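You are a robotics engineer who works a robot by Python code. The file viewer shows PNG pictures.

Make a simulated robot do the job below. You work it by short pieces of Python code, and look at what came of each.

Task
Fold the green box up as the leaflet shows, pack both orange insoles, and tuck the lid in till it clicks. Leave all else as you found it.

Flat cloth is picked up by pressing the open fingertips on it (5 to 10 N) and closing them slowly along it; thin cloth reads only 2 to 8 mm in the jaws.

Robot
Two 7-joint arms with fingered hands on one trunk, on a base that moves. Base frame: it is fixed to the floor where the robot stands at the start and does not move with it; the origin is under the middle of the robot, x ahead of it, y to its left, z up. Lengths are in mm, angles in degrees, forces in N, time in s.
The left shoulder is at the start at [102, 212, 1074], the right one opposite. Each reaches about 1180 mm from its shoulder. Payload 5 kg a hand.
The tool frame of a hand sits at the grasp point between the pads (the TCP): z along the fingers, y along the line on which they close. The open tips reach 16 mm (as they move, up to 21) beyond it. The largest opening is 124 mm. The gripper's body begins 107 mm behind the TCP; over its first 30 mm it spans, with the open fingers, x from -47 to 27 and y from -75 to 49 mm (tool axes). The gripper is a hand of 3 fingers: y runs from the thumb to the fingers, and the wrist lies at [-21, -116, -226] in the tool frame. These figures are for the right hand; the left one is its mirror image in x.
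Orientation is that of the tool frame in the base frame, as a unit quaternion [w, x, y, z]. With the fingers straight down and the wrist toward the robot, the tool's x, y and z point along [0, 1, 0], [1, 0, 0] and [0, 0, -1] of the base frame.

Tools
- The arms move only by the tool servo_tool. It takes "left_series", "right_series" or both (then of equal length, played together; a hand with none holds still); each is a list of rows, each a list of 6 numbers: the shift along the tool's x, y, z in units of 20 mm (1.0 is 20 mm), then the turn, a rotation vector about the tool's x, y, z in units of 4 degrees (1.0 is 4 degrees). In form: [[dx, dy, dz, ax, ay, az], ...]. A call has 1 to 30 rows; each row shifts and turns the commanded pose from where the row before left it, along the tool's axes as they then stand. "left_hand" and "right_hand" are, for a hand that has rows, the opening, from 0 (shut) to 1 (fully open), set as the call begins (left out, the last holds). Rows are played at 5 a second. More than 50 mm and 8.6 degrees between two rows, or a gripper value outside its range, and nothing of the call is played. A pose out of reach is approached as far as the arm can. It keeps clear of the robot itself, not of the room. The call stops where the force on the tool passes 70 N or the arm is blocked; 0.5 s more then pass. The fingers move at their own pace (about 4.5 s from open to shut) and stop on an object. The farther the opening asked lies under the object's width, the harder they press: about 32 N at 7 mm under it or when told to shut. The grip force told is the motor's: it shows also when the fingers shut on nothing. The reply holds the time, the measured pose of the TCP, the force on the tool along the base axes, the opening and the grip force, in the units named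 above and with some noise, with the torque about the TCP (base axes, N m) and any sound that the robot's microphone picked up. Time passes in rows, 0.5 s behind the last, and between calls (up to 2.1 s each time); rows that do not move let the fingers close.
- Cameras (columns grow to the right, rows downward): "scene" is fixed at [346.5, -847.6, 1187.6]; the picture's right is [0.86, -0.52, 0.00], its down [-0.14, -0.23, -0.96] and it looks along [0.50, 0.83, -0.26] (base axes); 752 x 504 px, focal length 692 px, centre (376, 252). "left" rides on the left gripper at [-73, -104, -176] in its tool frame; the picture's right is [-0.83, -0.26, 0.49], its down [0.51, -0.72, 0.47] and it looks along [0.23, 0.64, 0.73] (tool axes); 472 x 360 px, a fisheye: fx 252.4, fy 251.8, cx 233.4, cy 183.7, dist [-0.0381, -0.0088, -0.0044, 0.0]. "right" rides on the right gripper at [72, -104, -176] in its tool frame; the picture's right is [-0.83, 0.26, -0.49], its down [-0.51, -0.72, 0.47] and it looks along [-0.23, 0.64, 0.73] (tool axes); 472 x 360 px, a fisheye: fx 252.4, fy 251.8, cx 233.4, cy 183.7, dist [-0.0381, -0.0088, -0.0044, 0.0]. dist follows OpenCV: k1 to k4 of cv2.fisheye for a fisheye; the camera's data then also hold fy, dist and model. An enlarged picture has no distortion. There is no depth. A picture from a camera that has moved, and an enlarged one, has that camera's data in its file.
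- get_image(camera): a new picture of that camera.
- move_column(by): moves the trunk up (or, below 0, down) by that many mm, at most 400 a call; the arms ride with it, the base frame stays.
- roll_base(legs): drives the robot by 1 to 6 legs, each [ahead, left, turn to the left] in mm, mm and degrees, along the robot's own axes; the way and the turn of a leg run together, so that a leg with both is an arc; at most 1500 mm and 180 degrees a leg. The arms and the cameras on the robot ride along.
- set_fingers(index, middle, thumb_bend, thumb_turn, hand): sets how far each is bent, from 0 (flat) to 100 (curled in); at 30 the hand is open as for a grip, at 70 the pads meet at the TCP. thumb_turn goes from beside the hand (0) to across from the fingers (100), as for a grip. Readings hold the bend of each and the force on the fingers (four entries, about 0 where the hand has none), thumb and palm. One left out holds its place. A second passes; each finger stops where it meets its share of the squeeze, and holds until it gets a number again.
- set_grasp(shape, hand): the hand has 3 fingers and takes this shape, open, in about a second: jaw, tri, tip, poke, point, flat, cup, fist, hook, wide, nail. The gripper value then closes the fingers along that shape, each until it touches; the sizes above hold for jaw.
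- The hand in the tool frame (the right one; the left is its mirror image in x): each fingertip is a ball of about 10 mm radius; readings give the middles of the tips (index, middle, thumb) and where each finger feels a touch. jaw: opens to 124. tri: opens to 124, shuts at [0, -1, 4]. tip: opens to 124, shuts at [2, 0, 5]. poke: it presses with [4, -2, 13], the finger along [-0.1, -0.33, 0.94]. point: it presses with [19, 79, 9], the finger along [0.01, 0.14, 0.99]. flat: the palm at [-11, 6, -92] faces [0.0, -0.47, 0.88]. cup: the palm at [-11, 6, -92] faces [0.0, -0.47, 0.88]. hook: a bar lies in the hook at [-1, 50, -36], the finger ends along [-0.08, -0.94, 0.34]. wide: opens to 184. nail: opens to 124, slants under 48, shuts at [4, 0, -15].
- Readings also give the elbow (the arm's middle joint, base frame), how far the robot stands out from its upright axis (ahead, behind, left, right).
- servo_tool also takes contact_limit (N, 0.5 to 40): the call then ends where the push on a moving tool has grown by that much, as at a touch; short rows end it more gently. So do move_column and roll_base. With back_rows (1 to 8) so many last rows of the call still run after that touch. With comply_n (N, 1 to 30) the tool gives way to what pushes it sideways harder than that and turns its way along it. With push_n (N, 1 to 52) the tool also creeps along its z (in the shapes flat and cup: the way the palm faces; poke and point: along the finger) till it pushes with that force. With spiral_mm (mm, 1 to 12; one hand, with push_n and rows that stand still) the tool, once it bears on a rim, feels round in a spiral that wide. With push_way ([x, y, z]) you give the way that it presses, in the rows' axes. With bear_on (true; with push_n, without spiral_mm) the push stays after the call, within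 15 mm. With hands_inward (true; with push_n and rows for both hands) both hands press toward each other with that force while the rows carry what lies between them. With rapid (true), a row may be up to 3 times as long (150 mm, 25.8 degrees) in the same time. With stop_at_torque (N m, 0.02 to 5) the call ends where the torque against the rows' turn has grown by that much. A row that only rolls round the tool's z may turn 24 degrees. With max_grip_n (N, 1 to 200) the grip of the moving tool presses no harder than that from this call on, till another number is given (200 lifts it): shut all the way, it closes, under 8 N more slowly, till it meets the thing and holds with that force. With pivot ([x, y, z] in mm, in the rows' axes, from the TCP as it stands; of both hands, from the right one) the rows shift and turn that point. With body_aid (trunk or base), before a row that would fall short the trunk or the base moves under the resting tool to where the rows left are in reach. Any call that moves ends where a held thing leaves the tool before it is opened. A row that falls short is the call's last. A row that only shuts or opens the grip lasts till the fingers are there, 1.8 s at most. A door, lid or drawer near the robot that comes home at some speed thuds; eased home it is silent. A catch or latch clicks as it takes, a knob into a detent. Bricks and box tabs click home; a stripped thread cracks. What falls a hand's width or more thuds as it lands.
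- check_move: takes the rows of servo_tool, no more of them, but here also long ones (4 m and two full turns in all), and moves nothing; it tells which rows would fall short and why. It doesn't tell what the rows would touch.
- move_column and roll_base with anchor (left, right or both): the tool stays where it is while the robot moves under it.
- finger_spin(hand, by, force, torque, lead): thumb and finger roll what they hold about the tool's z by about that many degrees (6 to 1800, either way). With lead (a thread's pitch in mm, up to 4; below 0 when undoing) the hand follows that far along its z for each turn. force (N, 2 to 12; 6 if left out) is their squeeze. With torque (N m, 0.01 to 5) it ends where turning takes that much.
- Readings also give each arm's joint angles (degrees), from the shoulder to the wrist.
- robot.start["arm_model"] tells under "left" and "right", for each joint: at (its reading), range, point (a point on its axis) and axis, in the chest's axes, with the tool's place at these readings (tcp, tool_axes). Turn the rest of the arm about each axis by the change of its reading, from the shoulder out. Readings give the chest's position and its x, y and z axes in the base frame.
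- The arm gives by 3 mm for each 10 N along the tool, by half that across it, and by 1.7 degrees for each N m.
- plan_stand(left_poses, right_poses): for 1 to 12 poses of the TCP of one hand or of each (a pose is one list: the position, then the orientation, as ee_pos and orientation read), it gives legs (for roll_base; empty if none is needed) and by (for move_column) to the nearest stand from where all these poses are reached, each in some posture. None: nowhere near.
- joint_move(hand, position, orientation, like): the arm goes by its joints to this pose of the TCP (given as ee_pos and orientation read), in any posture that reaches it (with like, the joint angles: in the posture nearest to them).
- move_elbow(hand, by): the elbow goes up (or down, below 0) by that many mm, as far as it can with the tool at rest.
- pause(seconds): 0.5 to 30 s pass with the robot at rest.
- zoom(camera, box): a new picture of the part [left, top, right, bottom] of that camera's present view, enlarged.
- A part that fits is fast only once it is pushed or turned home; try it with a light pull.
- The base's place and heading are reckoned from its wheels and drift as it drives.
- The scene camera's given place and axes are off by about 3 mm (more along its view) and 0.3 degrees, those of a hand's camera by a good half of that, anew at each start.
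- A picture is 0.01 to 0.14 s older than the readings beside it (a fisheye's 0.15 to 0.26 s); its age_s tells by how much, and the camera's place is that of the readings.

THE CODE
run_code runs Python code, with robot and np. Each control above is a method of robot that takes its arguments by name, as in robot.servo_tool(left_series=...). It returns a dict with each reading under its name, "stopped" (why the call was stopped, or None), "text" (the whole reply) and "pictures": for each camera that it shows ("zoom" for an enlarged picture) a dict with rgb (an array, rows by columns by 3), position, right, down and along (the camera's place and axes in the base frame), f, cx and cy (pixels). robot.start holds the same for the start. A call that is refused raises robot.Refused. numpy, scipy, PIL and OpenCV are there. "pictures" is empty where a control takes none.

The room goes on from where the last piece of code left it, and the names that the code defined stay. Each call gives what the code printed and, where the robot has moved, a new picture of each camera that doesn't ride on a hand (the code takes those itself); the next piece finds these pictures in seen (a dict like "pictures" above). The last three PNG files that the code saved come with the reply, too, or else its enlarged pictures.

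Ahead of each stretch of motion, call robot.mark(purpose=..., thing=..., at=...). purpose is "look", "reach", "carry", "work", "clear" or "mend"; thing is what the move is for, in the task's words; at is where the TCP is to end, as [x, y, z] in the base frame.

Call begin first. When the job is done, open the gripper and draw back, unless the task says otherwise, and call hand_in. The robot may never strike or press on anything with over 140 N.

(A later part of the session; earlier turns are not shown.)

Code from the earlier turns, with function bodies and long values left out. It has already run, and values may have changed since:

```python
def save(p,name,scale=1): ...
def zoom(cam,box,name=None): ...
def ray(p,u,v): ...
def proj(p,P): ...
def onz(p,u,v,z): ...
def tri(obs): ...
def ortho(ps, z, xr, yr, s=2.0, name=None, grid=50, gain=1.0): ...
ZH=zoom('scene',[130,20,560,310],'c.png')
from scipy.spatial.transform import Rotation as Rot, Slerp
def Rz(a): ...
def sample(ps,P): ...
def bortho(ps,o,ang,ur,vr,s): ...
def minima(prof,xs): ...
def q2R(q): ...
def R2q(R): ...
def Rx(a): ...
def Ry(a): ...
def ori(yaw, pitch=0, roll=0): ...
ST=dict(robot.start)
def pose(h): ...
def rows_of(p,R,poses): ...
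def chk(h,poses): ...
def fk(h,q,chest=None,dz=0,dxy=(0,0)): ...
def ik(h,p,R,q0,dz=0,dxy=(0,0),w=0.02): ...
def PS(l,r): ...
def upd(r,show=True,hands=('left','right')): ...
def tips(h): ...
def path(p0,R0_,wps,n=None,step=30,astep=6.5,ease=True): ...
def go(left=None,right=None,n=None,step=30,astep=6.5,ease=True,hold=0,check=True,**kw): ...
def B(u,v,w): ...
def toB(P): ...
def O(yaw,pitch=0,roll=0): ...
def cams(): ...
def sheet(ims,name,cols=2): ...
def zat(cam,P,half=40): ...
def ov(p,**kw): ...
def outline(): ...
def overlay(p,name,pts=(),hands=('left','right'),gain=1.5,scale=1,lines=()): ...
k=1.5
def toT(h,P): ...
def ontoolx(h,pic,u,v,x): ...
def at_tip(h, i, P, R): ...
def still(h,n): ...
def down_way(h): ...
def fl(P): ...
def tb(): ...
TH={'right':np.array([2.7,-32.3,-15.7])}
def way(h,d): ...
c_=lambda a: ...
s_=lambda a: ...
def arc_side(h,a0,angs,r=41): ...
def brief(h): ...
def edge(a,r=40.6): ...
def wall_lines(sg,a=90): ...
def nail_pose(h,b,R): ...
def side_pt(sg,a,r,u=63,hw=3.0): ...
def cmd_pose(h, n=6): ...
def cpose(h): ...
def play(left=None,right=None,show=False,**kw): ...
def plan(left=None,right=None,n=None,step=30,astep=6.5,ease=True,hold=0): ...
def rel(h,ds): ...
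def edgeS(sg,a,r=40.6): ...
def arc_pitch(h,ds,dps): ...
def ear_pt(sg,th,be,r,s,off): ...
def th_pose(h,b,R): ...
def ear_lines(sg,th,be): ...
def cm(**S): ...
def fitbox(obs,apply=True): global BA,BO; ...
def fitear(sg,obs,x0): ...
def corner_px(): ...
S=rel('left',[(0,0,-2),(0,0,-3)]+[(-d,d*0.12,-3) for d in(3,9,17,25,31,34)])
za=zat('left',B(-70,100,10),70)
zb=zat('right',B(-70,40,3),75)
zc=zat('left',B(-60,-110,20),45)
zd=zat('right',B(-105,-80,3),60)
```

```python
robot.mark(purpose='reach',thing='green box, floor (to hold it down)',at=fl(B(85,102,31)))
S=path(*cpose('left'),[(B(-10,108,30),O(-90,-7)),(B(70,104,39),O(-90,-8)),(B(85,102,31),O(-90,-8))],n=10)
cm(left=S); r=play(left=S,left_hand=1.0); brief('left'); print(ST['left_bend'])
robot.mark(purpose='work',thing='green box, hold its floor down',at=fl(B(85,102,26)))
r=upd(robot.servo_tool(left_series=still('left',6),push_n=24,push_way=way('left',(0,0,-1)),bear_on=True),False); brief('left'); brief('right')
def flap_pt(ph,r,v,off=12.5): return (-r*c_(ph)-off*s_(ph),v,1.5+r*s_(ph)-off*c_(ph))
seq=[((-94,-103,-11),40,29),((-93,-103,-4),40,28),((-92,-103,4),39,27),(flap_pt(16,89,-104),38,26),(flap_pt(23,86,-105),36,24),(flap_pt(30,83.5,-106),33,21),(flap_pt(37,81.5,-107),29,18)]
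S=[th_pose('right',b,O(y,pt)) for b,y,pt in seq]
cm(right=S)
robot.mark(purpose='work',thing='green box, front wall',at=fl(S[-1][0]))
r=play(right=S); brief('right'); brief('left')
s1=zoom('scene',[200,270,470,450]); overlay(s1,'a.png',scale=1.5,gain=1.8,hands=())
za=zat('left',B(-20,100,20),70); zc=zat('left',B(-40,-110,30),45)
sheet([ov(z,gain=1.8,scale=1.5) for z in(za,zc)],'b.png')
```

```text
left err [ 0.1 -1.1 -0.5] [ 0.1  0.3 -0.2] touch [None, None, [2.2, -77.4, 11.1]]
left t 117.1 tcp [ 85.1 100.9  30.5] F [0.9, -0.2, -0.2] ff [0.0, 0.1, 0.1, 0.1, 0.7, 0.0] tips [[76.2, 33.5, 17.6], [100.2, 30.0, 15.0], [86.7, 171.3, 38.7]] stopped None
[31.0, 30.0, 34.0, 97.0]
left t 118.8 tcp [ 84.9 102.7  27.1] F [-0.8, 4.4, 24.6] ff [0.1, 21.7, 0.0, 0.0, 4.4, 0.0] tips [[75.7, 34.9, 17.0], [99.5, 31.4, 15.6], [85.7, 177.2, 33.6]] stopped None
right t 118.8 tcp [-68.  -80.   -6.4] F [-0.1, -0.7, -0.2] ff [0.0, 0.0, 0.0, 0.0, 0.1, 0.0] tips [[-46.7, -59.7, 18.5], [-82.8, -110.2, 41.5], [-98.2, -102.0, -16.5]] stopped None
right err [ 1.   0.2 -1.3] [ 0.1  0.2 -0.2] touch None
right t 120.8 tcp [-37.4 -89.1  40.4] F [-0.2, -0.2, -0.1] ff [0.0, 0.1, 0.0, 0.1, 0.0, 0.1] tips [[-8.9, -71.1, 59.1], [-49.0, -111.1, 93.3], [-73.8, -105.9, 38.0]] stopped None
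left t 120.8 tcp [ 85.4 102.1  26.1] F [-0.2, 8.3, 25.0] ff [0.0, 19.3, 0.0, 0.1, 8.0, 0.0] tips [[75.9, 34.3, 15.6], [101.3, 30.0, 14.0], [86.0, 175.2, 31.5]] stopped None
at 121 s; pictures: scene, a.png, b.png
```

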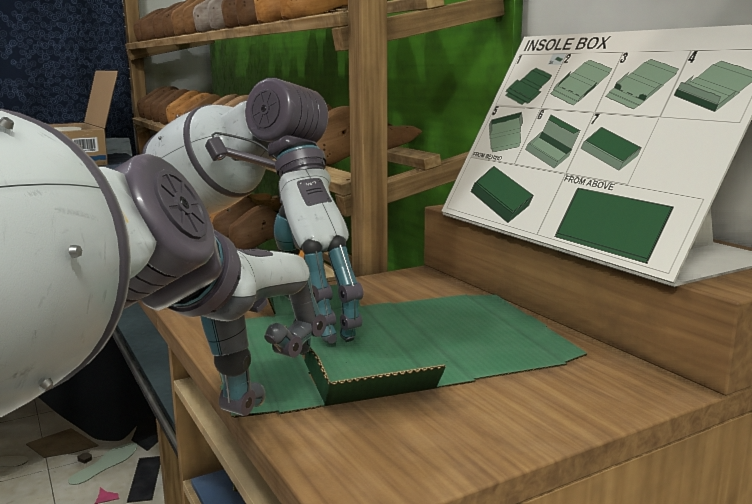

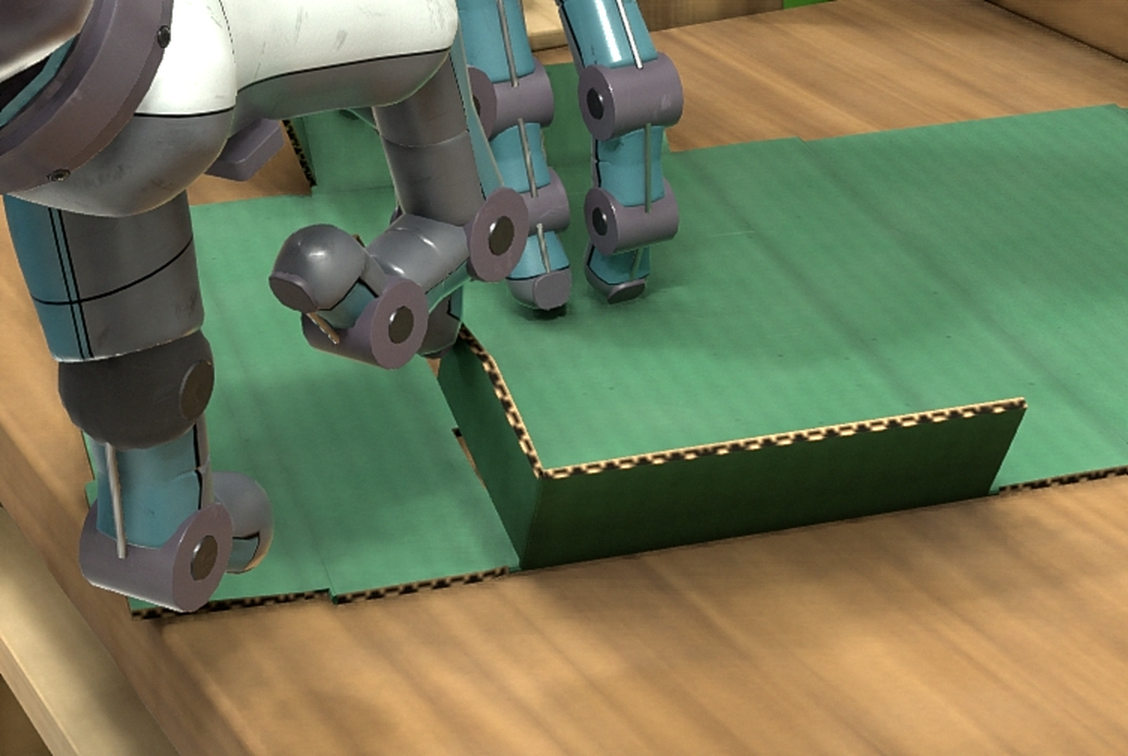

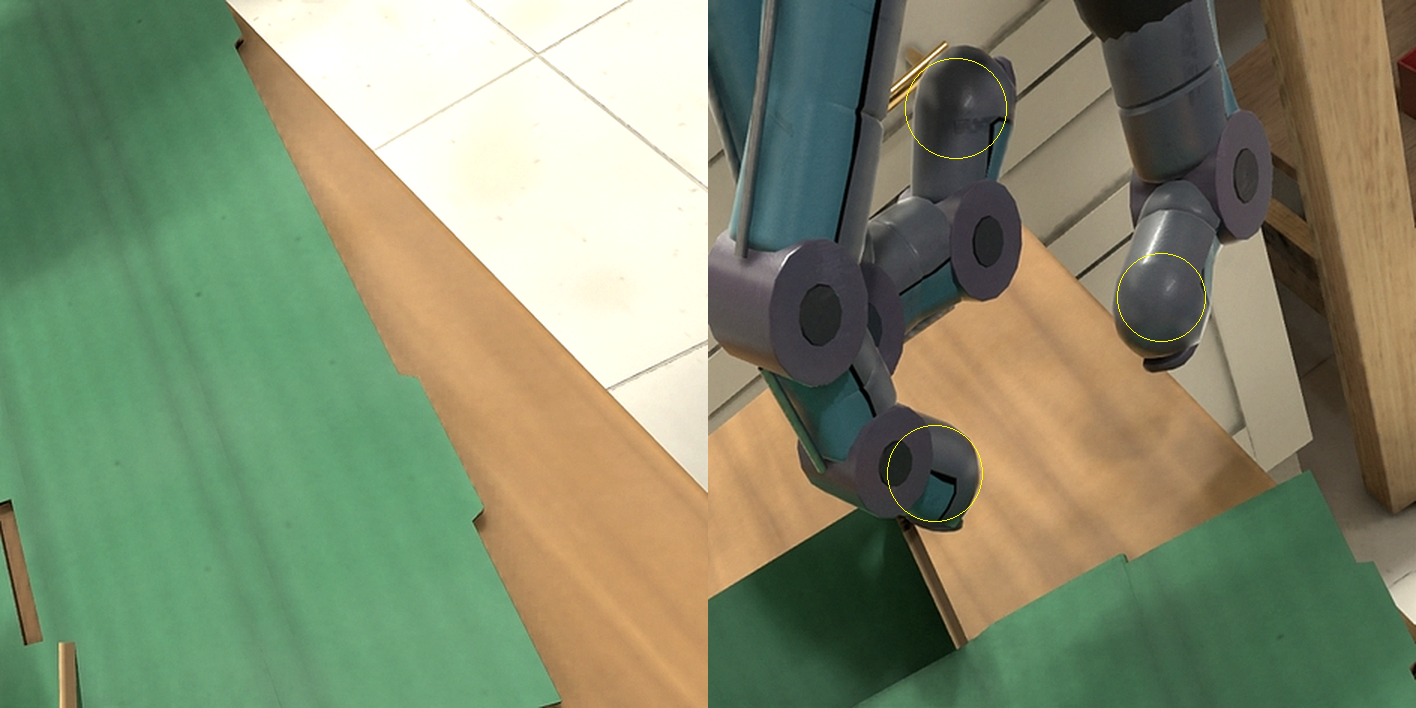

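```python
L,R_=cams(); overlay(L,'a.png',scale=2,gain=1.3); 
zb=zat('right',tips('left')[2]+[-30,-30,-10],45); zd=zat('right',B(-50,-40,3),70); ze=zat('left',tips('left')[2]+[-30,-20,-10],70)
sheet([ov(z,gain=1.8,scale=1.5) for z in(zb,zd,ze)],'b.png'); print(r.get('left_touch'))
```

```text
[None, [11.0, 76.4, 14.9], [-5.8, -83.9, 8.6]]
at 121 s; pictures: a.png, b.png
```

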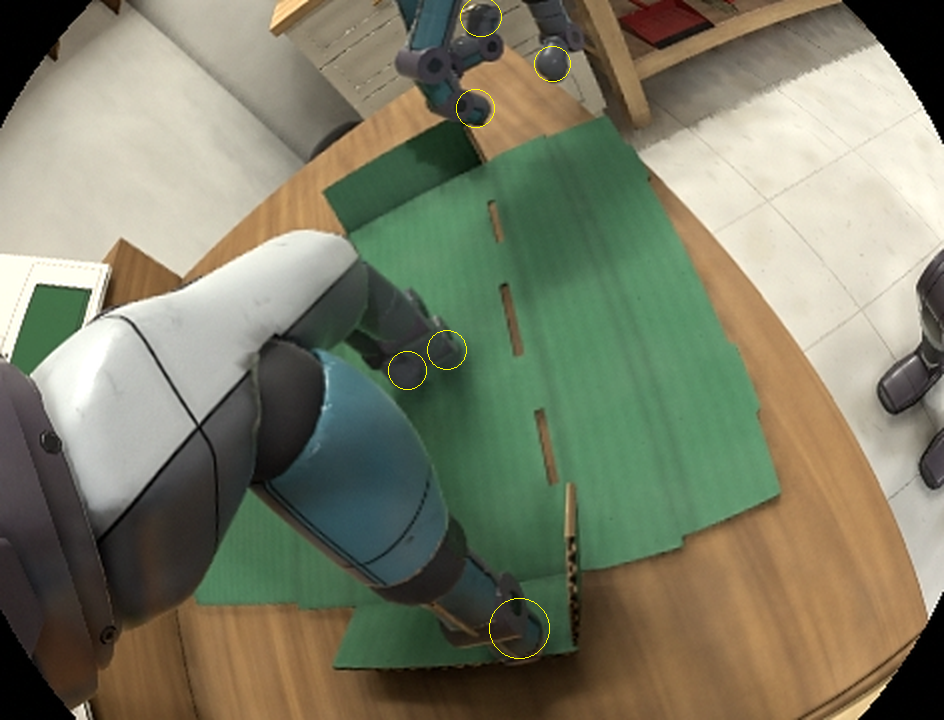

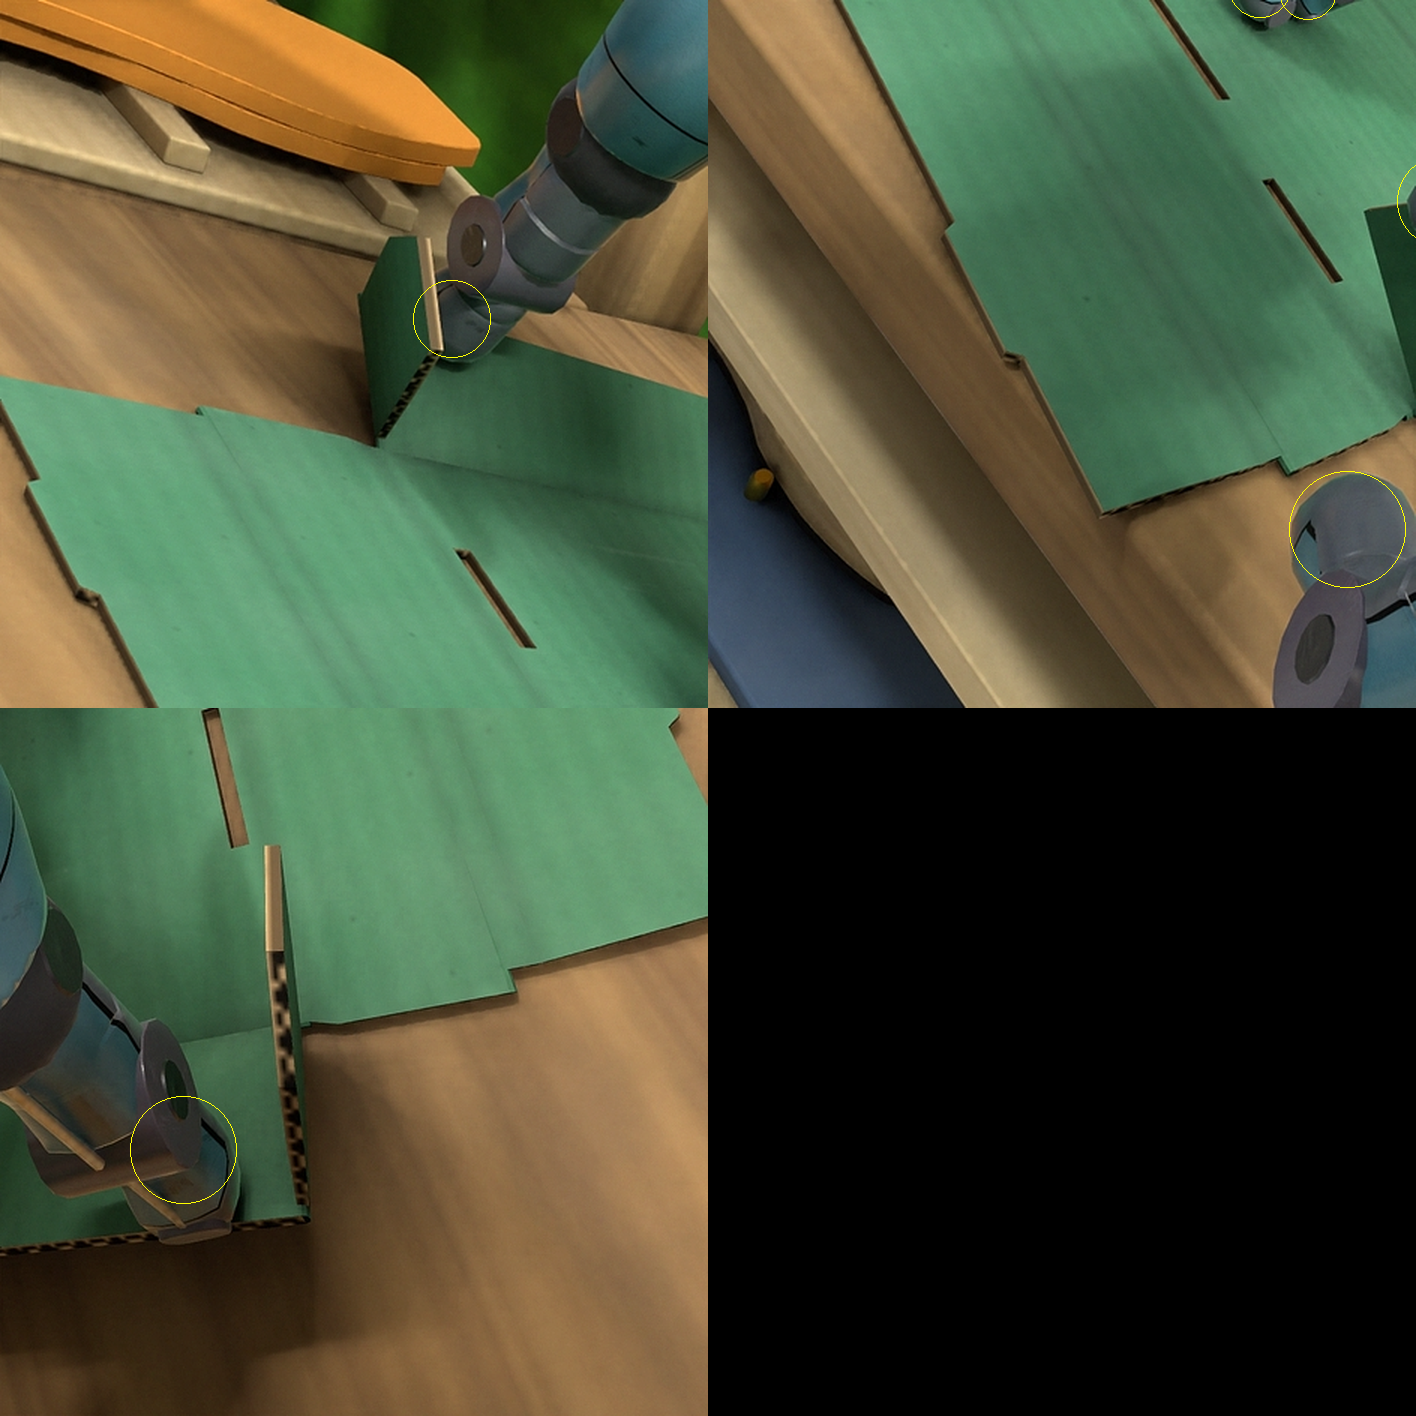

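```python
fitbox([(zb,201/k,406/k,(-40.5,132.5,3)),(zb,496/k,598/k,(7.6,72.5,3)),(zd,395/k,512/k,(-87,-126.5,3.5)),(zd,582/k,470/k,(-40.5,-132.5,3)),(zd,595/k,231/k,(7.6,-72.5,3)),(ze,516/k,284/k,(-40.5,132.5,3)),(ze,225/k,70/k,(7.6,72.5,3)),(zc,602/k,471/k,(-87,-126.5,3.5)),(zc,416/k,555/k,(-40.5,-132.5,3))]); tb()
fitear(1,[(ze,306/k,512/k,(0,41)),(zb,360/k,294/k,(0,41)),(zb,424/k,239/k,(53,29.6)),(zb,437/k,349/k,(53,3.6)),(ze,273/k,138/k,(53,3.6)),(ze,275/k,243/k,(53,29.6))],[40,80])
fitear(-1,[(s1,543/k,472/k,(0,41)),(zc,253/k,647/k,(53,3.6))],[55,60])
for y,u,v in((-409,450,217),(-394,213,310),(-394,230,185),(-409,330,130),(-409,400,200)):
    o,d=ray(ZH,u,v); P=o+d*(y-o[1])/d[1]; print('y,z',round(P[0]-572.8,1),round(1030.2-P[2],1))
print(ST['left_fingertips'],ST['left_bend'],B(-87,-126,0),B(-90,-72,0),B(328,110,0),B(328,-110,0))
```

```text
fit [ 647.25 -159.81  -12.46] [0.5 0.8 1.  2.  2.4 2.1 2.3 1.7 1.6]
left tips(box) [[44.7, 13.1, 15.6], [70.3, 14.6, 14.0], [22.7, 152.6, 31.5]]
right tips(box) [[-14.1, -108.7, 59.1], [-44.1, -156.8, 93.3], [-69.5, -157.4, 38.0]]
wall,ear [35.6 74.3] [1.3 0.6 1.1 0.6 1.  0.6]
wall,ear [57.1 81.4] [1.6 0. ]
y,z 48.5 -98.6
y,z -54.5 -66.0
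y,z -44.9 -115.2
y,z -7.8 -136.2
y,z 23.9 -107.1
[[-8.6, 68.6, 3.3], [16.8, 72.7, 4.7], [-0.4, -73.3, 2.2]] [31.0, 30.0, 33.0, 97.0] [ 535.1117572  -264.06226237  859.2       ] [ 543.83573069 -210.6872468   859.2       ] [ 991.26238316 -123.18072902  859.2       ] [ 943.78603607 -337.99692131  859.2       ]
at 121 s; pictures: none, as the robot has not moved
```

```python
from scipy.optimize import brentq
def finger_pts(tip,mcp,Ls):
    d=np.array(tip[1:])-mcp[1:]; D=min(np.linalg.norm(d),sum(Ls)-.01)
    def ch(q): 
        a=np.array([0,q,1.75*q]); return np.cumsum(np.array(Ls)[:,None]*np.stack([-np.sin(a),np.cos(a)],1),0)
    q=brentq(lambda q:np.linalg.norm(ch(q)[-1])-D,0,2.0) if np.linalg.norm(ch(2.0)[-1])<D else 2.0
    c=ch(q); a=np.arctan2(d[1],d[0])-np.arctan2(c[-1,1],c[-1,0]); M=np.array([[np.cos(a),-np.sin(a)],[np.sin(a),np.cos(a)]])
    c=c@M.T+mcp[1:]; xs=[mcp[0]+(tip[0]-mcp[0])*f for f in(.6,.85,1)]
    return [np.array(mcp)]+[np.r_[x,p] for x,p in zip(xs,c)]
def hand_model(h,T=None,slant=None):
    T=np.array(ST[h+'_fingertips'] if T is None else T,float); sg=1 if h=='right' else -1
    segs=[]
    for nm,i,m,Ls in(('index',0,[sg*9,48,-101],[55,32,21]),('middle',1,[-sg*15,48,-99],[59,36,21])):
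        P=finger_pts(T[i],np.array(m,float),Ls)
        segs+=[(nm+'1',P[0],P[1],12),(nm+'2',P[1],P[2],11.5),(nm+'3',P[2],P[3],9.5)]
        d=(P[3]-P[2])/np.linalg.norm(P[3]-P[2]); nb=np.array([0,d[2],-d[1]]); n=P[3]+9*d+8*nb; segs.append((nm+'N',n-[4,0,0],n+[4,0,0],1))
    if slant is None: slant=np.interp(-T[2,2],[-2,0,5.3,11,16],[-16+max(0,T[2,1]+72)*.55,10,42,62,78])
    d=np.array([0,s_(slant),c_(slant)]); ip=T[2]-26*d; mcp=np.array([0,-54.5+max(0,ip[1]+62)*.6,-64]); cmc=np.array([0,-45,-115.])
    n=T[2]+9.5*d+8.5*np.array([0,-d[2],d[1]])
    segs+=[('thumb3',T[2],ip,11),('thumb2',ip,mcp,13),('thumb1',mcp,cmc,17),('thumbN',n-[4,0,0],n+[4,0,0],1)]
    for x in(-20,12): segs.append(('palm',np.array([sg*x,40,-106.]),np.array([sg*x,-45,-155.]),17))
    segs+=[('wrist',np.array([0,-55,-160.]),np.array([-sg*21,-116,-226.]),45),('cam',np.array([sg*72,-104,-176.]),np.array([sg*30,-85,-185.]),16)]
    P=[];r=[];N=[]
    for nm,a,b,rad in segs:
        n=max(2,int(np.linalg.norm(b-a)/4))
        for t in np.linspace(0,1,n): P.append(a+(b-a)*t); r.append(rad); N.append(nm)
    return np.array(P),np.array(r),N
def poly_dist(P,V):
    V=np.array(V,float); n=np.cross(V[1]-V[0],V[2]-V[1]); n/=np.linalg.norm(n)
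    ins=np.ones(len(P),bool); de=np.full(len(P),1e9)
    for a,b in zip(V,np.roll(V,-1,0)):
        e=b-a; ins&=(np.cross(e,P-a)@n)>=0
        t=np.clip((P-a)@e/(e@e),0,1); de=np.minimum(de,np.linalg.norm(P-a-t[:,None]*e,axis=1))
    return np.where(ins,abs((P-V[0])@n),de)-1.5
def chain(u0,angs,Ls,sg):
    P=[np.array([u0,1.5])]
    for a,L_ in zip(np.cumsum(angs),Ls): P.append(P[-1]+L_*np.array([sg*c_(a),s_(a)]))
    return P
def panels(wl=57,el=75,wr=57,er=80,front=(0,0,0),back=(0,0,0)):
    D={'floor':[(0,-131,1.5),(127,-131,1.5),(127,131,1.5),(0,131,1.5)]}
    for nm,sg,th,be in(('L',1,wl,el),('R',-1,wr,er)):
        e=edgeS(sg,th,41.5); D['wall'+nm]=[(3.8,sg*131.4,1.5),(3.8,e[1],e[2]),(123.5,e[1],e[2]),(123.5,sg*131.4,1.5)]
        D['ear'+nm]=[ear_pt(sg,th,be,r,s,0) for r,s in((0,3.6),(53,3.6),(53,29.6),(32,39.5),(0,39.5))]
    for names,P,hw in((('outer','strip','inner'),chain(0,front,[40.5,7.8,40],-1),[132.5,128,127]),(('rear','lid','flap'),chain(126.8,back,[41.2,116.7,41],1),[131.2,126.7,118])):
        for i,nm in enumerate(names): D[nm]=[(P[i][0],-hw[i],P[i][1]),(P[i+1][0],-hw[i],P[i+1][1]),(P[i+1][0],hw[i],P[i+1][1]),(P[i][0],hw[i],P[i][1])]
    return D
def plines(D,only=None): return [[B(*v) for v in list(V)+[V[0]]] for k_,V in D.items() if only is None or k_ in only]
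ROOM={'table':([540,-600,830],[1100,230,859.2]),'riser':([982,-470,859],[1200,70,960]),'insoles':([575,95,859],[830,195,890]),'board':([555,72,859],[845,215,874])}
LEAF=[(980,1,963),(970,-417,963),(1113,-420,1226),(1123,-2,1226)]
def clear(h,S,D,model=None,lim=6,other=None,sub=2,start=True):
    HP,hr,N=model or hand_model(h)
    if start: S=[pose(h)]+list(S)
    for i in range(1 if start else 0,len(S)):
        out={}
        Di=D[i-(1 if start else 0)] if isinstance(D,list) else D
        for t in(np.arange(1,sub+1)/sub if i and not isinstance(D,list) else [1]):
            p=S[i-1][0]*(1-t)+S[i][0]*t; R=S[i][1] if t==1 else Slerp([0,1],Rot.from_matrix([S[i-1][1],S[i][1]]))(t).as_matrix()
            W=HP@R.T+p; Wb=toB(W)
            ds={k_:poly_dist(Wb,V)-hr for k_,V in Di.items()}
            for k_,(lo,hi) in ROOM.items(): ds[k_]=np.linalg.norm(np.maximum(0,np.maximum(lo-W,W-hi)),axis=1)-hr
            ds['leaflet']=poly_dist(W,LEAF)-hr
            o='left' if h=='right' else 'right'
            if other is not False:
                OP,orr,_=hand_model(o); po,Ro=pose(o) if other is None else other[min(i-(1 if start else 0),len(other)-1)]
                ds['hand']=(np.linalg.norm(W[:,None]-(OP@Ro.T+po)[None],axis=2)-orr).min(1)-hr
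            for k_,d in ds.items():
                j=d.argmin()
                if d[j]<(lim if k_!='hand' else lim+10) and (k_ not in out or d[j]<out[k_][1]): out[k_]=(N[j],round(float(d[j]),1))
        if out: print(h,i,out)
pm,Rm=pose('left')
SL=[(pm+[0,0,-3],Rm),(pm+[0,0,5],Rm),(pm+[0,0,18],Rm)]
SL+=path(*SL[-1],[(B(58,104,58),O(-84,-8)),(B(84,109,48),O(-90,-8)),(B(86,108,31),O(-90,-8))],n=8)
TH['right']=np.array([1.2,-37,-10.8])
def thb(P,R): return (np.array([P[0],P[1],859.2+P[2]])-R@TH['right'],R)
SR=path(*cpose('right'),[thb((528,-296,34),ori(33,23)),thb((525,-293,0),ori(35,28)),thb((525,-283,-14),ori(35,29)),thb((525.5,-254,-14),ori(35,29))],n=11)
D=panels(48,75,57,81)
clear('left',SL,D,other=SR); clear('right',SR,D,other=SL); cm(left=SL,right=SR)
```

```text
left 1 {'floor': ('indexN', -1.8), 'wallL': ('thumb3', -10.2), 'table': ('middleN', -1.0)}
left 2 {'floor': ('middleN', -0.8), 'wallL': ('thumb3', -7.5), 'table': ('middleN', 2.2)}
left 3 {'wallL': ('thumb3', 0.0)}
left 11 {'floor': ('middleN', 0.3), 'table': ('middleN', 3.3)}
right 1 {'earR': ('index3', 3.5)}
right 6 {'table': ('thumb3', 6.0)}
right 7 {'table': ('thumb3', 5.9)}
right 8 {'strip': ('indexN', 3.8), 'inner': ('indexN', 3.8), 'table': ('thumb3', 5.9), 'outer': ('indexN', 4.3)}
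right 9 {'outer': ('indexN', 4.7), 'strip': ('indexN', 3.8), 'inner': ('indexN', 3.8), 'table': ('thumb3', 5.8)}
right 10 {'outer': ('indexN', 5.9), 'strip': ('indexN', 3.8), 'inner': ('indexN', 3.8), 'table': ('thumb3', 5.5)}
right 11 {'strip': ('indexN', 3.8), 'inner': ('indexN', 3.8), 'table': ('thumb3', 5.4)}
at 121 s; pictures: scene
```

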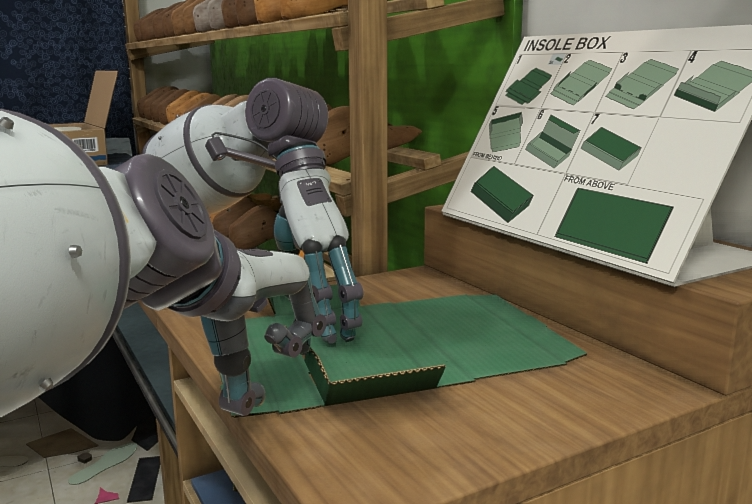

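```python
SL=[(pm+[0,0,-4],Rm),(pm+[0,0,3],Rm),(pm+[0,0,14],Rm),(pm+[0,0,27],Rm)]
SL+=path(*SL[-1],[(B(60,104,60),O(-84,-8)),(B(84,109,50),O(-90,-8)),(B(86,108,33),O(-90,-8))],n=7)
clear('left',SL,panels(55,75,57,81),other=SR); cm(left=SL,right=SR)
robot.mark(purpose='mend',thing='green box: floor (left hand) and front wall (right hand)',at=fl(SR[-1][0]))
r=play(left=SL,right=SR); brief('left'); brief('right')
za=zat('left',B(10,110,20),75); zb=zat('right',B(10,110,20),45); zc=zat('left',B(-30,-110,20),45); zd=zat('right',B(-80,-90,3),60)
LN=plines(panels(48,75,57,81))
sheet([ov(z,gain=1.8,scale=1.5,lines=LN) for z in(za,zb,zc,zd)],'b.png')
```

```text
left 1 {'floor': ('middle3', -2.5), 'wallL': ('thumb3', -11.2), 'table': ('middleN', -1.0)}
left 2 {'floor': ('middleN', -2.3), 'wallL': ('thumb3', -12.0), 'table': ('middleN', 0.7)}
left 3 {'wallL': ('thumb3', -7.3)}
left 4 {'wallL': ('thumb3', 4.2)}
left 11 {'floor': ('middleN', 2.3), 'table': ('middleN', 5.3)}
left err [-0.3  1.1  0.2] [-0.4  0.2  0.3] touch None
right err [-0.1  1.3  1. ] [-0.1 -0.2 -0.2] touch None
left t 124.3 tcp [ 85.4 109.   33.2] F [-0.4, 0.2, -0.2] ff [0.0, 0.0, 0.0, 0.0, 0.0, 0.0] tips [[77.1, 41.4, 20.9], [102.5, 37.7, 18.9], [84.7, 182.0, 40.7]] stopped None
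right t 124.3 tcp [-72.6 -90.1  -4.5] F [0.3, 0.0, 0.2] ff [0.0, 0.0, 0.0, 0.0, 0.1, 0.0] tips [[-54.4, -67.0, 20.4], [-83.7, -121.7, 43.5], [-101.0, -116.7, -14.7]] stopped None
at 124 s; pictures: scene, b.png
```

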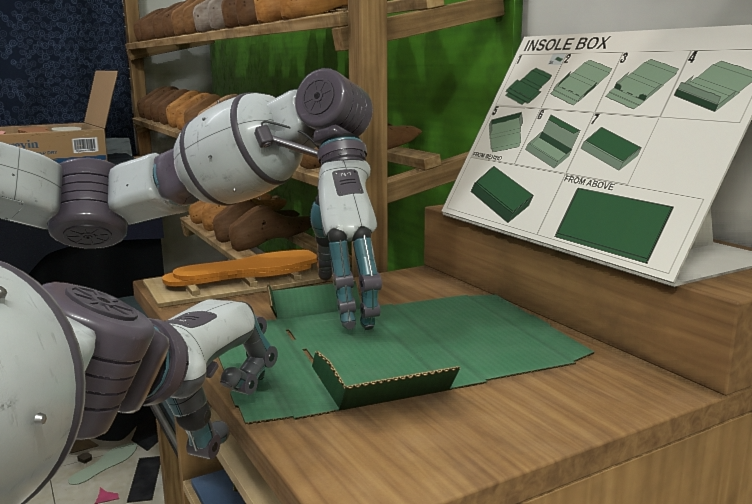

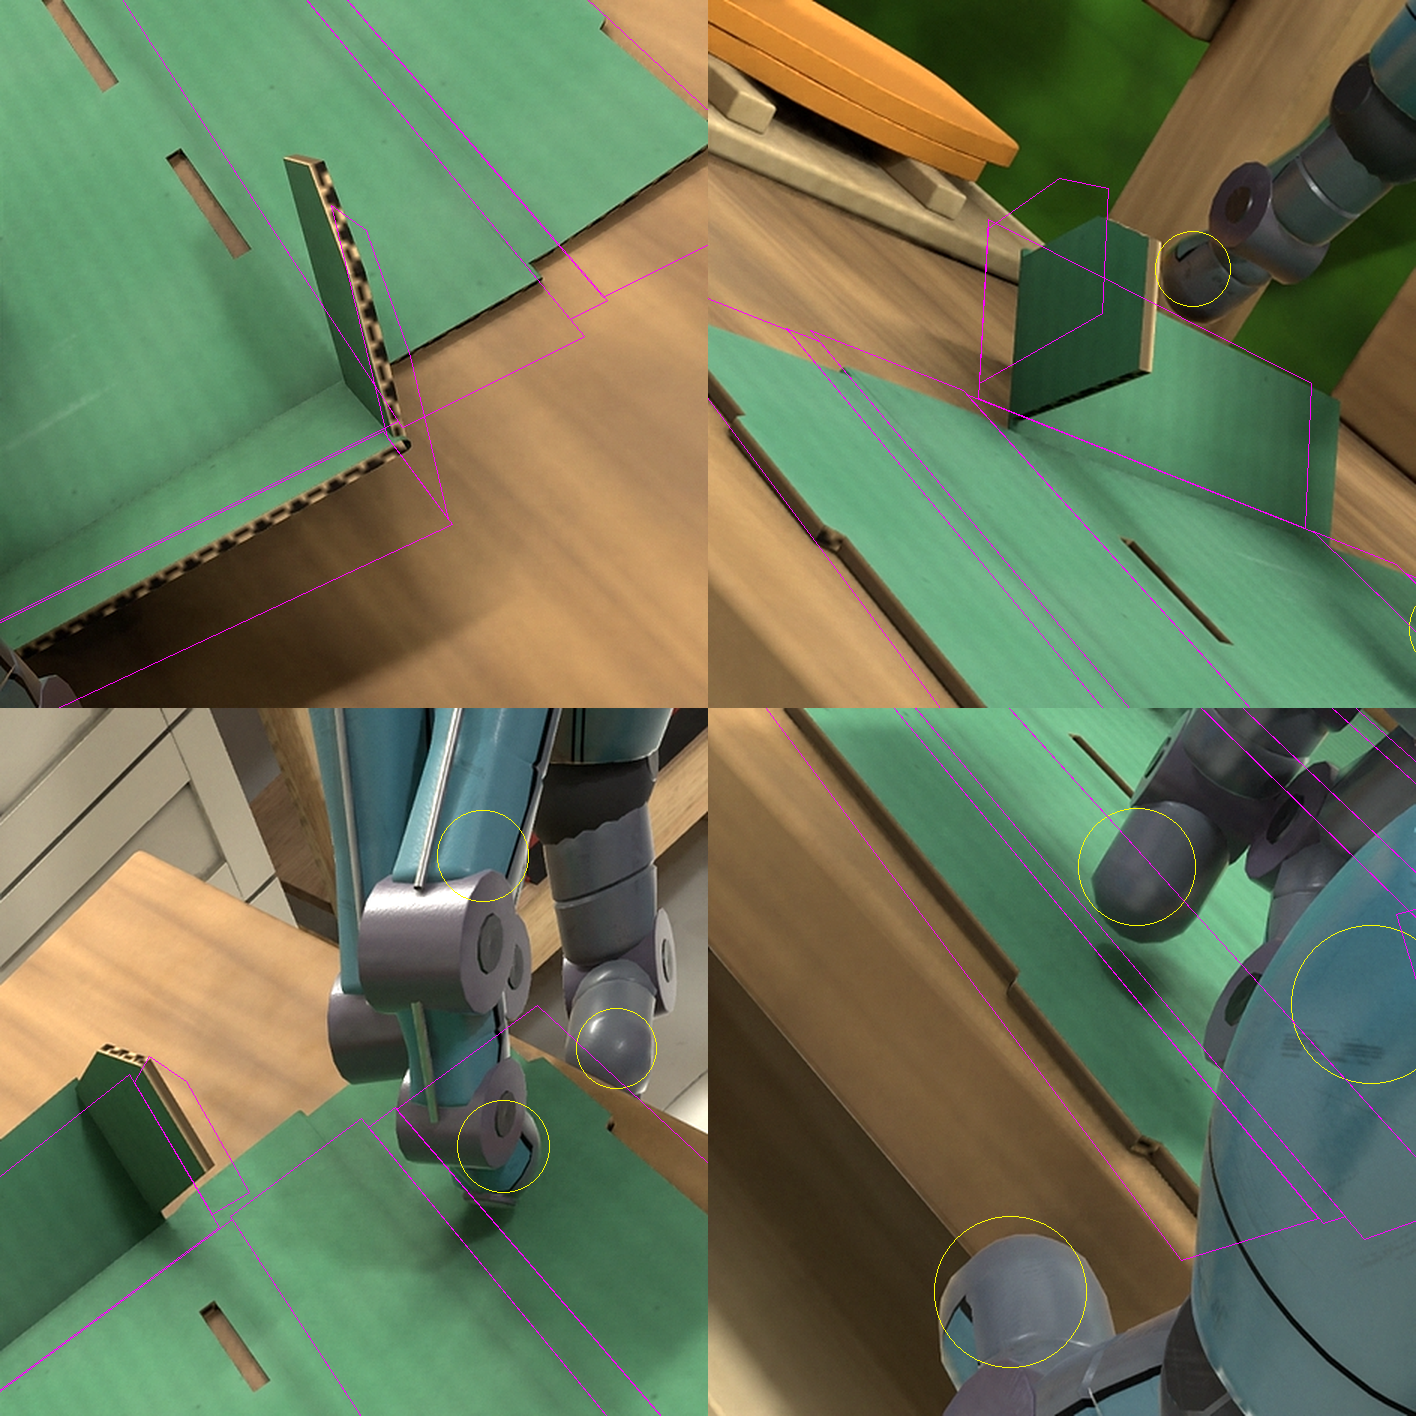

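```python
fitbox([(za,542/k,277/k,(-40.5,132.5,3)),(za,208/k,204/k,(7.6,72.5,3)),(zb,141/k,368/k,(-40.5,132.5,3)),(zb,469/k,591/k,(7.6,72.5,3)),(zc,299/k,401/k,(-40.5,-132.5,3)),(zc,235/k,638/k,(7.6,-72.5,3)),(zd,452/k,435/k,(-87,-90.5,4))]); tb()
fitear(1,[(za,404/k,443/k,(0,41)),(zb,312/k,250/k,(0,41)),(zb,447/k,240/k,(53,29.6)),(zb,438/k,372/k,(53,3.6)),(za,318/k,163/k,(53,29.6))],[40,80])
fitear(-1,[(zc,76/k,371/k,(0,41)),(zc,209/k,462/k,(53,3.6))],[55,60])
print(B(-87,-126,0),B(-90,-72,0),B(328,110,0),B(328,-110,0))
s1=zoom('scene',[215,365,341,449]); overlay(s1,'a.png',scale=1.8,gain=1.8,hands=())
```

```text
fit [ 649.56 -175.29   -9.96] [1.7 1.6 0.7 1.1 0.9 0.3 1.4]
left tips(box) [[73.9, 52.9, 20.9], [99.1, 48.0, 18.9], [87.6, 192.9, 40.7]]
right tips(box) [[-62.2, -49.7, 20.4], [-93.8, -103.1, 43.5], [-110.9, -97.3, -14.7]]
wall,ear [51.2 74.5] [0.9 0.8 0.7 0.9 0.9]
wall,ear [56.2 75.7] [0.8 0.1]
[ 542.07868862 -284.34722923  859.2       ] [ 548.46358115 -230.64217223  859.2       ] [ 991.64223969 -123.68107365  859.2       ] [ 953.59168899 -340.36553454  859.2       ]
at 124 s; pictures: a.png
```

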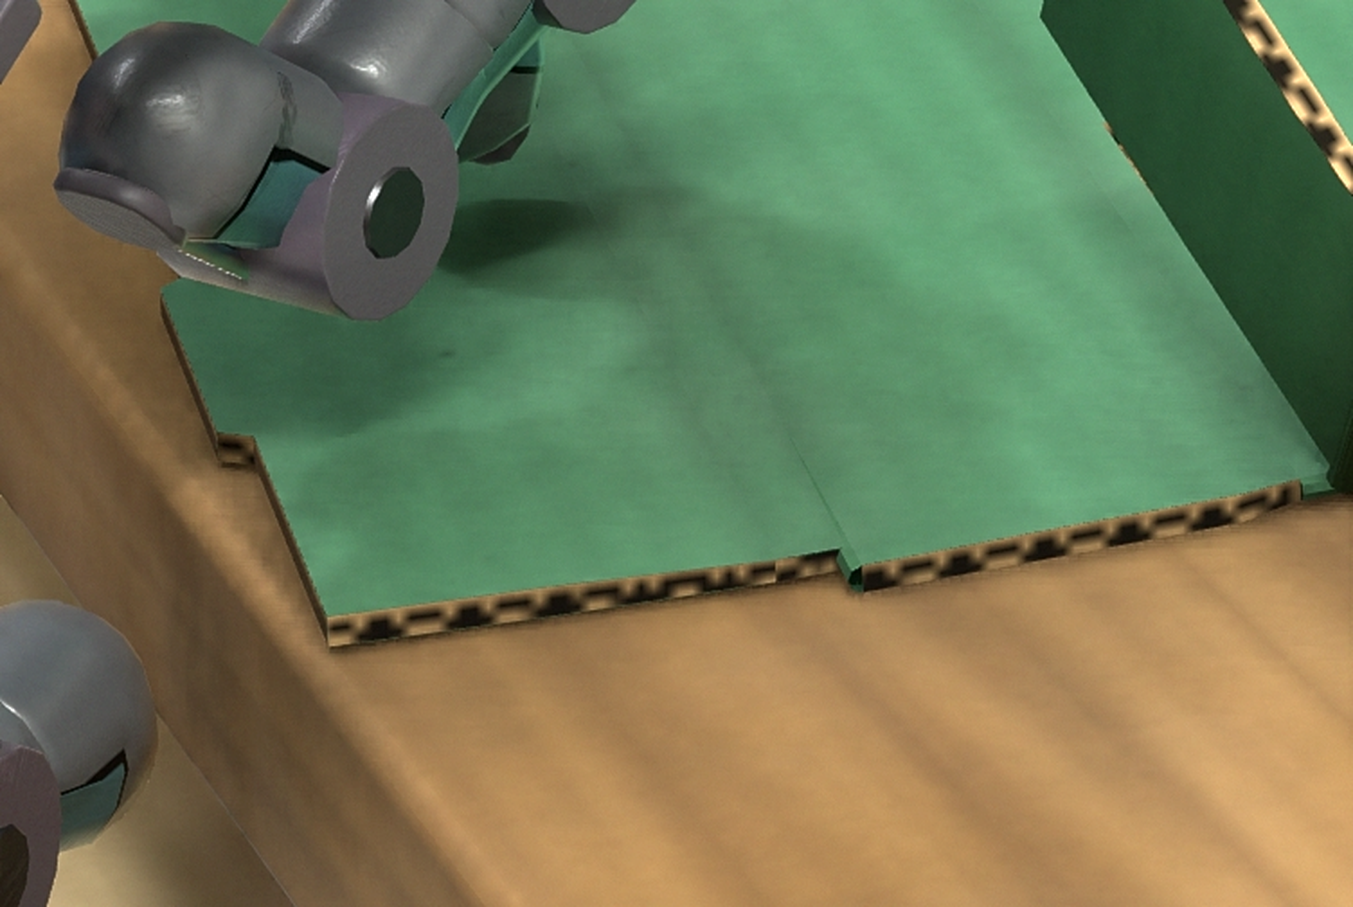

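```python
robot.mark(purpose='mend',thing='green box, slide its front flap over the table edge',at=fl(B(68,109,15)))
r=upd(robot.set_fingers(index=13,middle=0,hand='left'),False); print(ST['left_bend'],ST['left_fingertips'])
SL=path(*cpose('left'),[(B(92,113,29),O(-90,-9)),(B(93,110,18),O(-90,-9))],n=6)
TL=[[-12,100,-12.5],[14,131,-23.7],[0,-72,1.5]]
clear('left',SL,panels(51,75,56,76),model=hand_model('left',TL)); cm(left=SL)
r=play(left=SL); brief('left'); print(ST['left_bend'],ST['left_fingertips'])
if ST['left_finger forces'][4]<0.3:
    dz=min(0,11-toB(tips('left')[0])[2])
    S=rel('left',[(0,0,dz),(0,0,dz-1),(0,0,dz-1.5)]+[(-d,0,dz-1.5) for d in(0,3,9,16,23,27)])
    r=play(left=S,push_n=5,push_way=way('left',(0,0,-1))); brief('left'); brief('right')
za=zat('left',B(-10,110,20),75); zb=zat('right',B(-10,110,20),45); zc=zat('left',B(-50,-110,20),45); zd=zat('right',B(-100,-90,3),60)
sheet([ov(z,gain=1.8,scale=1.5) for z in(za,zb,zc,zd)],'b.png')
```

```text
[19.0, 6.0, 24.0, 98.0] [[-12.6, 89.0, -3.8], [14.9, 120.3, -16.2], [-1.6, -72.6, 2.0]]
left 5 {'floor': ('indexN', 3.6)}
left 6 {'floor': ('indexN', 0.7), 'table': ('indexN', 3.7)}
left err [-1.2 -0.6 -0.7] [ 0.1 -0.1 -0.1] touch None
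left t 127.1 tcp [ 91.9 109.2  17.3] F [-0.7, 0.3, 0.1] ff [0.1, 0.1, 0.0, 0.0, 0.1, 0.0] tips [[78.9, 7.1, 12.9], [106.7, -24.3, 20.1], [90.4, 181.2, 26.8]] stopped None
[12.0, 0.0, 31.0, 99.0] [[-12.9, 101.6, -11.9], [14.9, 131.4, -23.9], [-1.6, -72.6, 2.0]]
left err [-1.1 -0.7 -6.3] [-0.8 -0.2  0.1] touch [None, [15.7, 131.7, -15.4], None]
left t 129.4 tcp [ 64.7 109.4   8.2] F [1.3, -0.7, 2.9] ff [0.1, 2.8, 0.0, 0.0, 0.0, 0.0] tips [[49.7, -4.9, 13.4], [80.9, -23.8, 12.4], [63.0, 181.6, 16.7]] stopped None
right t 129.4 tcp [-81.3 -72.2  -4.5] F [-0.1, 0.1, 0.8] ff [0.0, 0.0, 0.0, 0.0, 0.0, 0.1] tips [[-62.1, -49.8, 20.4], [-93.7, -103.2, 43.5], [-110.8, -97.5, -14.7]] stopped None
at 129 s; pictures: scene, b.png
```

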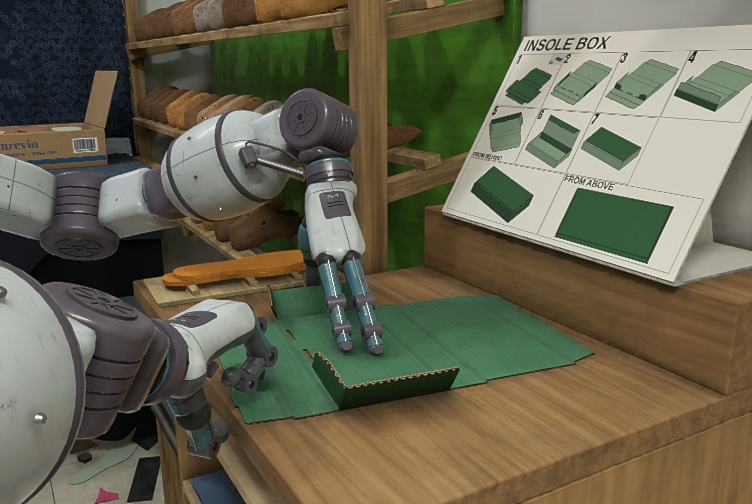

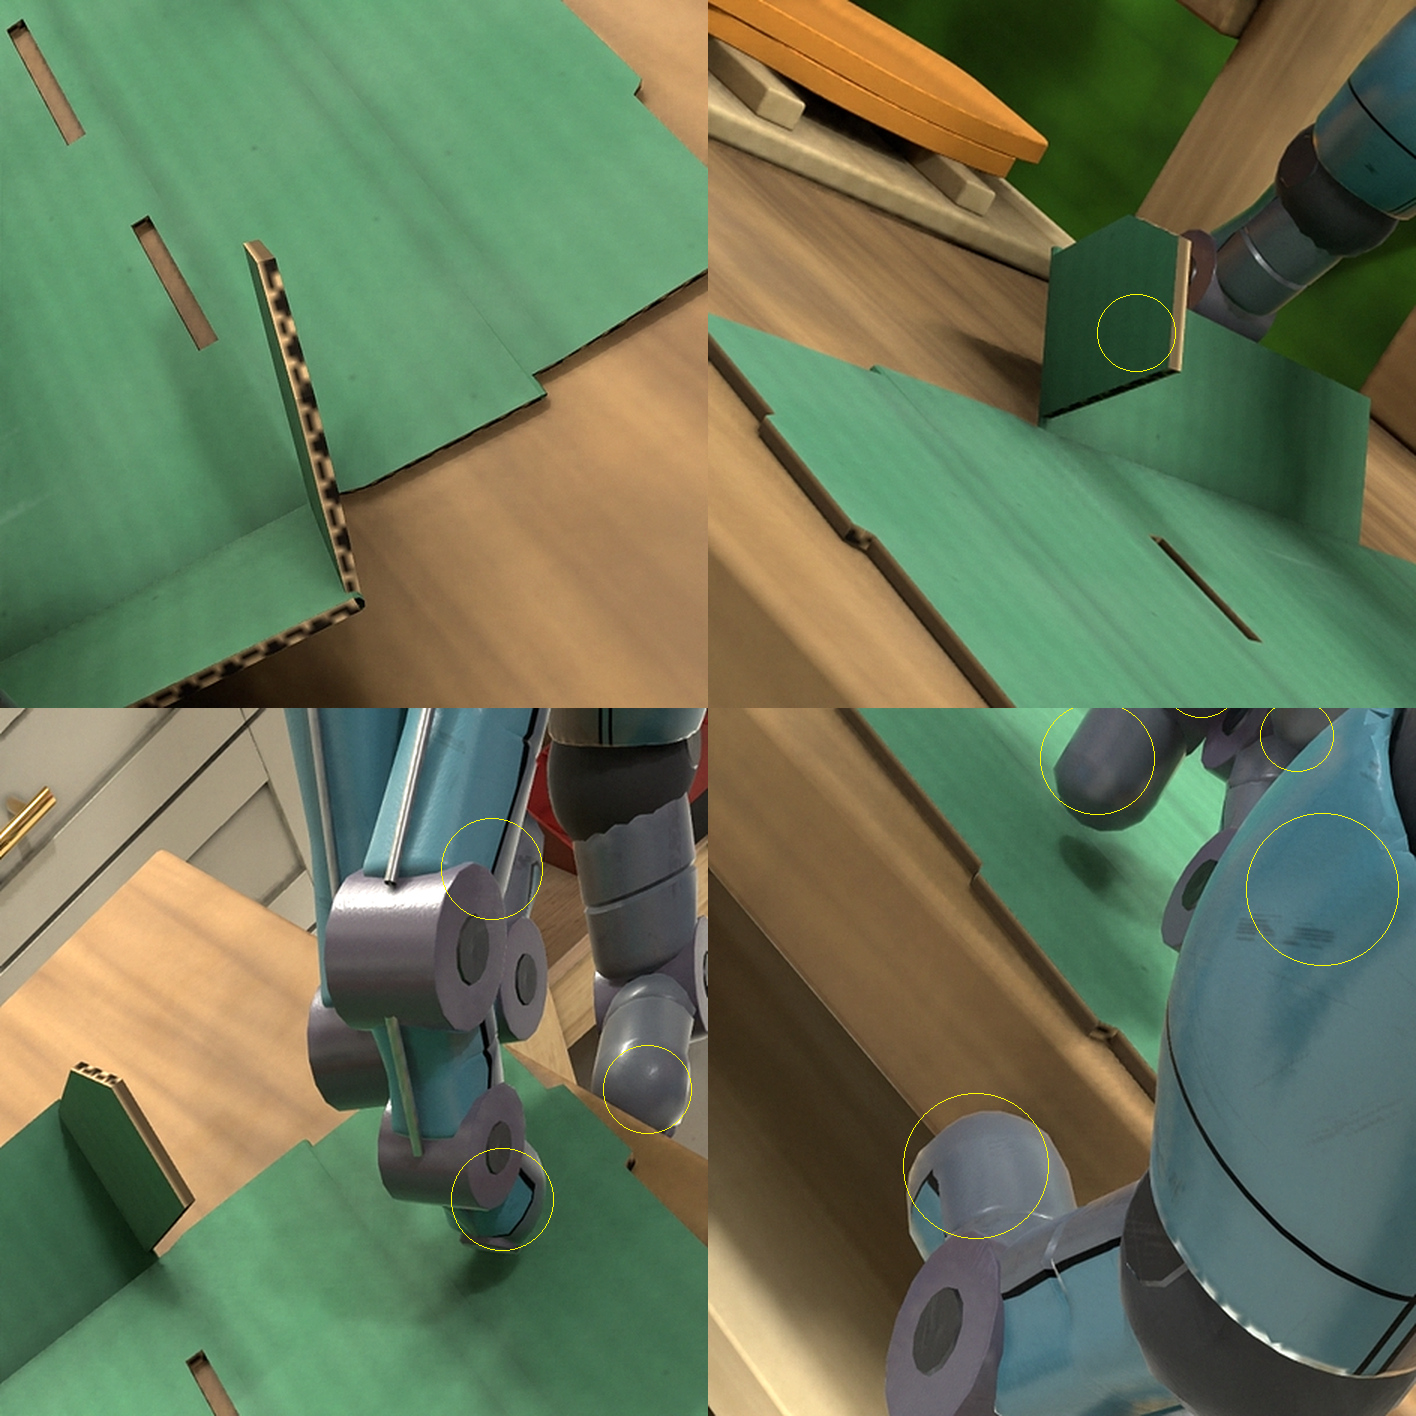

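```python
ML=np.array([14.9,131.4,-23.9])
def mid_pose(b,R): return (B(*b)-R@ML,R)
R1=O(-90,-11,-3)
SL=[mid_pose((81,-24,15),O(-90,-9.5,0)),mid_pose((90,-24,18),O(-90,-10,-1)),mid_pose((102,-24,17),O(-90,-11,-2)),mid_pose((107,-24,13),R1),mid_pose((107,-24,10.3),R1)]
clear('left',SL,panels(51,75,56,76)); cm(left=SL)
robot.mark(purpose='mend',thing='green box, slide its front flap over the table edge',at=fl(SL[-1][0]-[22,0,0]))
r=play(left=SL); brief('left')
c0=zoom('scene',[400,330,530,416])
S=rel('left',[(-d,0,0) for d in(0,0,0,3,9,16,21,24)])
r=play(left=S,push_n=6,push_way=way('left',(0,0,-1))); brief('left'); brief('right')
c1=zoom('scene',[400,330,530,416]); s1=zat('scene',tips('left')[1],63)
sheet([ov(z,gain=1.8,hands=()) for z in(c0,c1,s1)],'a.png')
za=zat('left',B(-10,110,20),75); zb=zat('right',B(-10,110,20),45); zc=zat('left',B(-50,-110,20),45); zd=zat('right',B(-100,-90,3),60)
sheet([ov(z,gain=1.8,scale=1.5) for z in(za,zb,zc,zd)],'b.png')
```

```text
left 1 {'floor': ('middle3', 0.9), 'wallL': ('thumb2', 1.8), 'table': ('middle3', 3.9)}
left 2 {'floor': ('middle3', 3.4), 'wallL': ('thumb2', 5.4)}
left 3 {'floor': ('middle3', 3.9)}
left 4 {'floor': ('middle3', -0.1), 'table': ('middle3', 2.9), 'wallL': ('thumb3', 5.7)}
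left 5 {'floor': ('middle3', -2.8), 'wallL': ('thumb2', 3.9), 'table': ('middle3', 0.2)}
left err [0.4 0.4 1. ] [-0.3  0.3  0.4] touch [None, [14.7, 133.0, -17.0], None]
left t 130.9 tcp [ 92.5 110.1  13.7] F [-0.5, 0.7, 2.1] ff [0.1, 1.8, 0.0, 0.0, 0.0, 0.0] tips [[78.3, -9.2, 18.5], [107.7, -24.2, 13.4], [91.1, 181.8, 25.2]] stopped None
left err [-2.1  0.4 -5.7] [-0.6 -0.1  0.5] touch [None, [12.2, 137.0, -21.6], None]
left t 133.0 tcp [ 66.4 109.5   7.2] F [-0.5, 1.2, 1.7] ff [0.0, 1.7, 0.1, 0.1, 0.0, 0.0] tips [[53.1, -9.8, 13.1], [81.0, -28.3, 11.1], [64.4, 181.3, 18.1]] stopped None
right t 133.0 tcp [-81.5 -72.1  -4.5] F [-0.1, -0.9, -0.4] ff [0.0, 0.0, 0.0, 0.0, 0.0, 0.1] tips [[-62.3, -49.8, 20.4], [-93.9, -103.2, 43.5], [-111.0, -97.4, -14.7]] stopped None
at 133 s; pictures: scene, a.png, b.png
```

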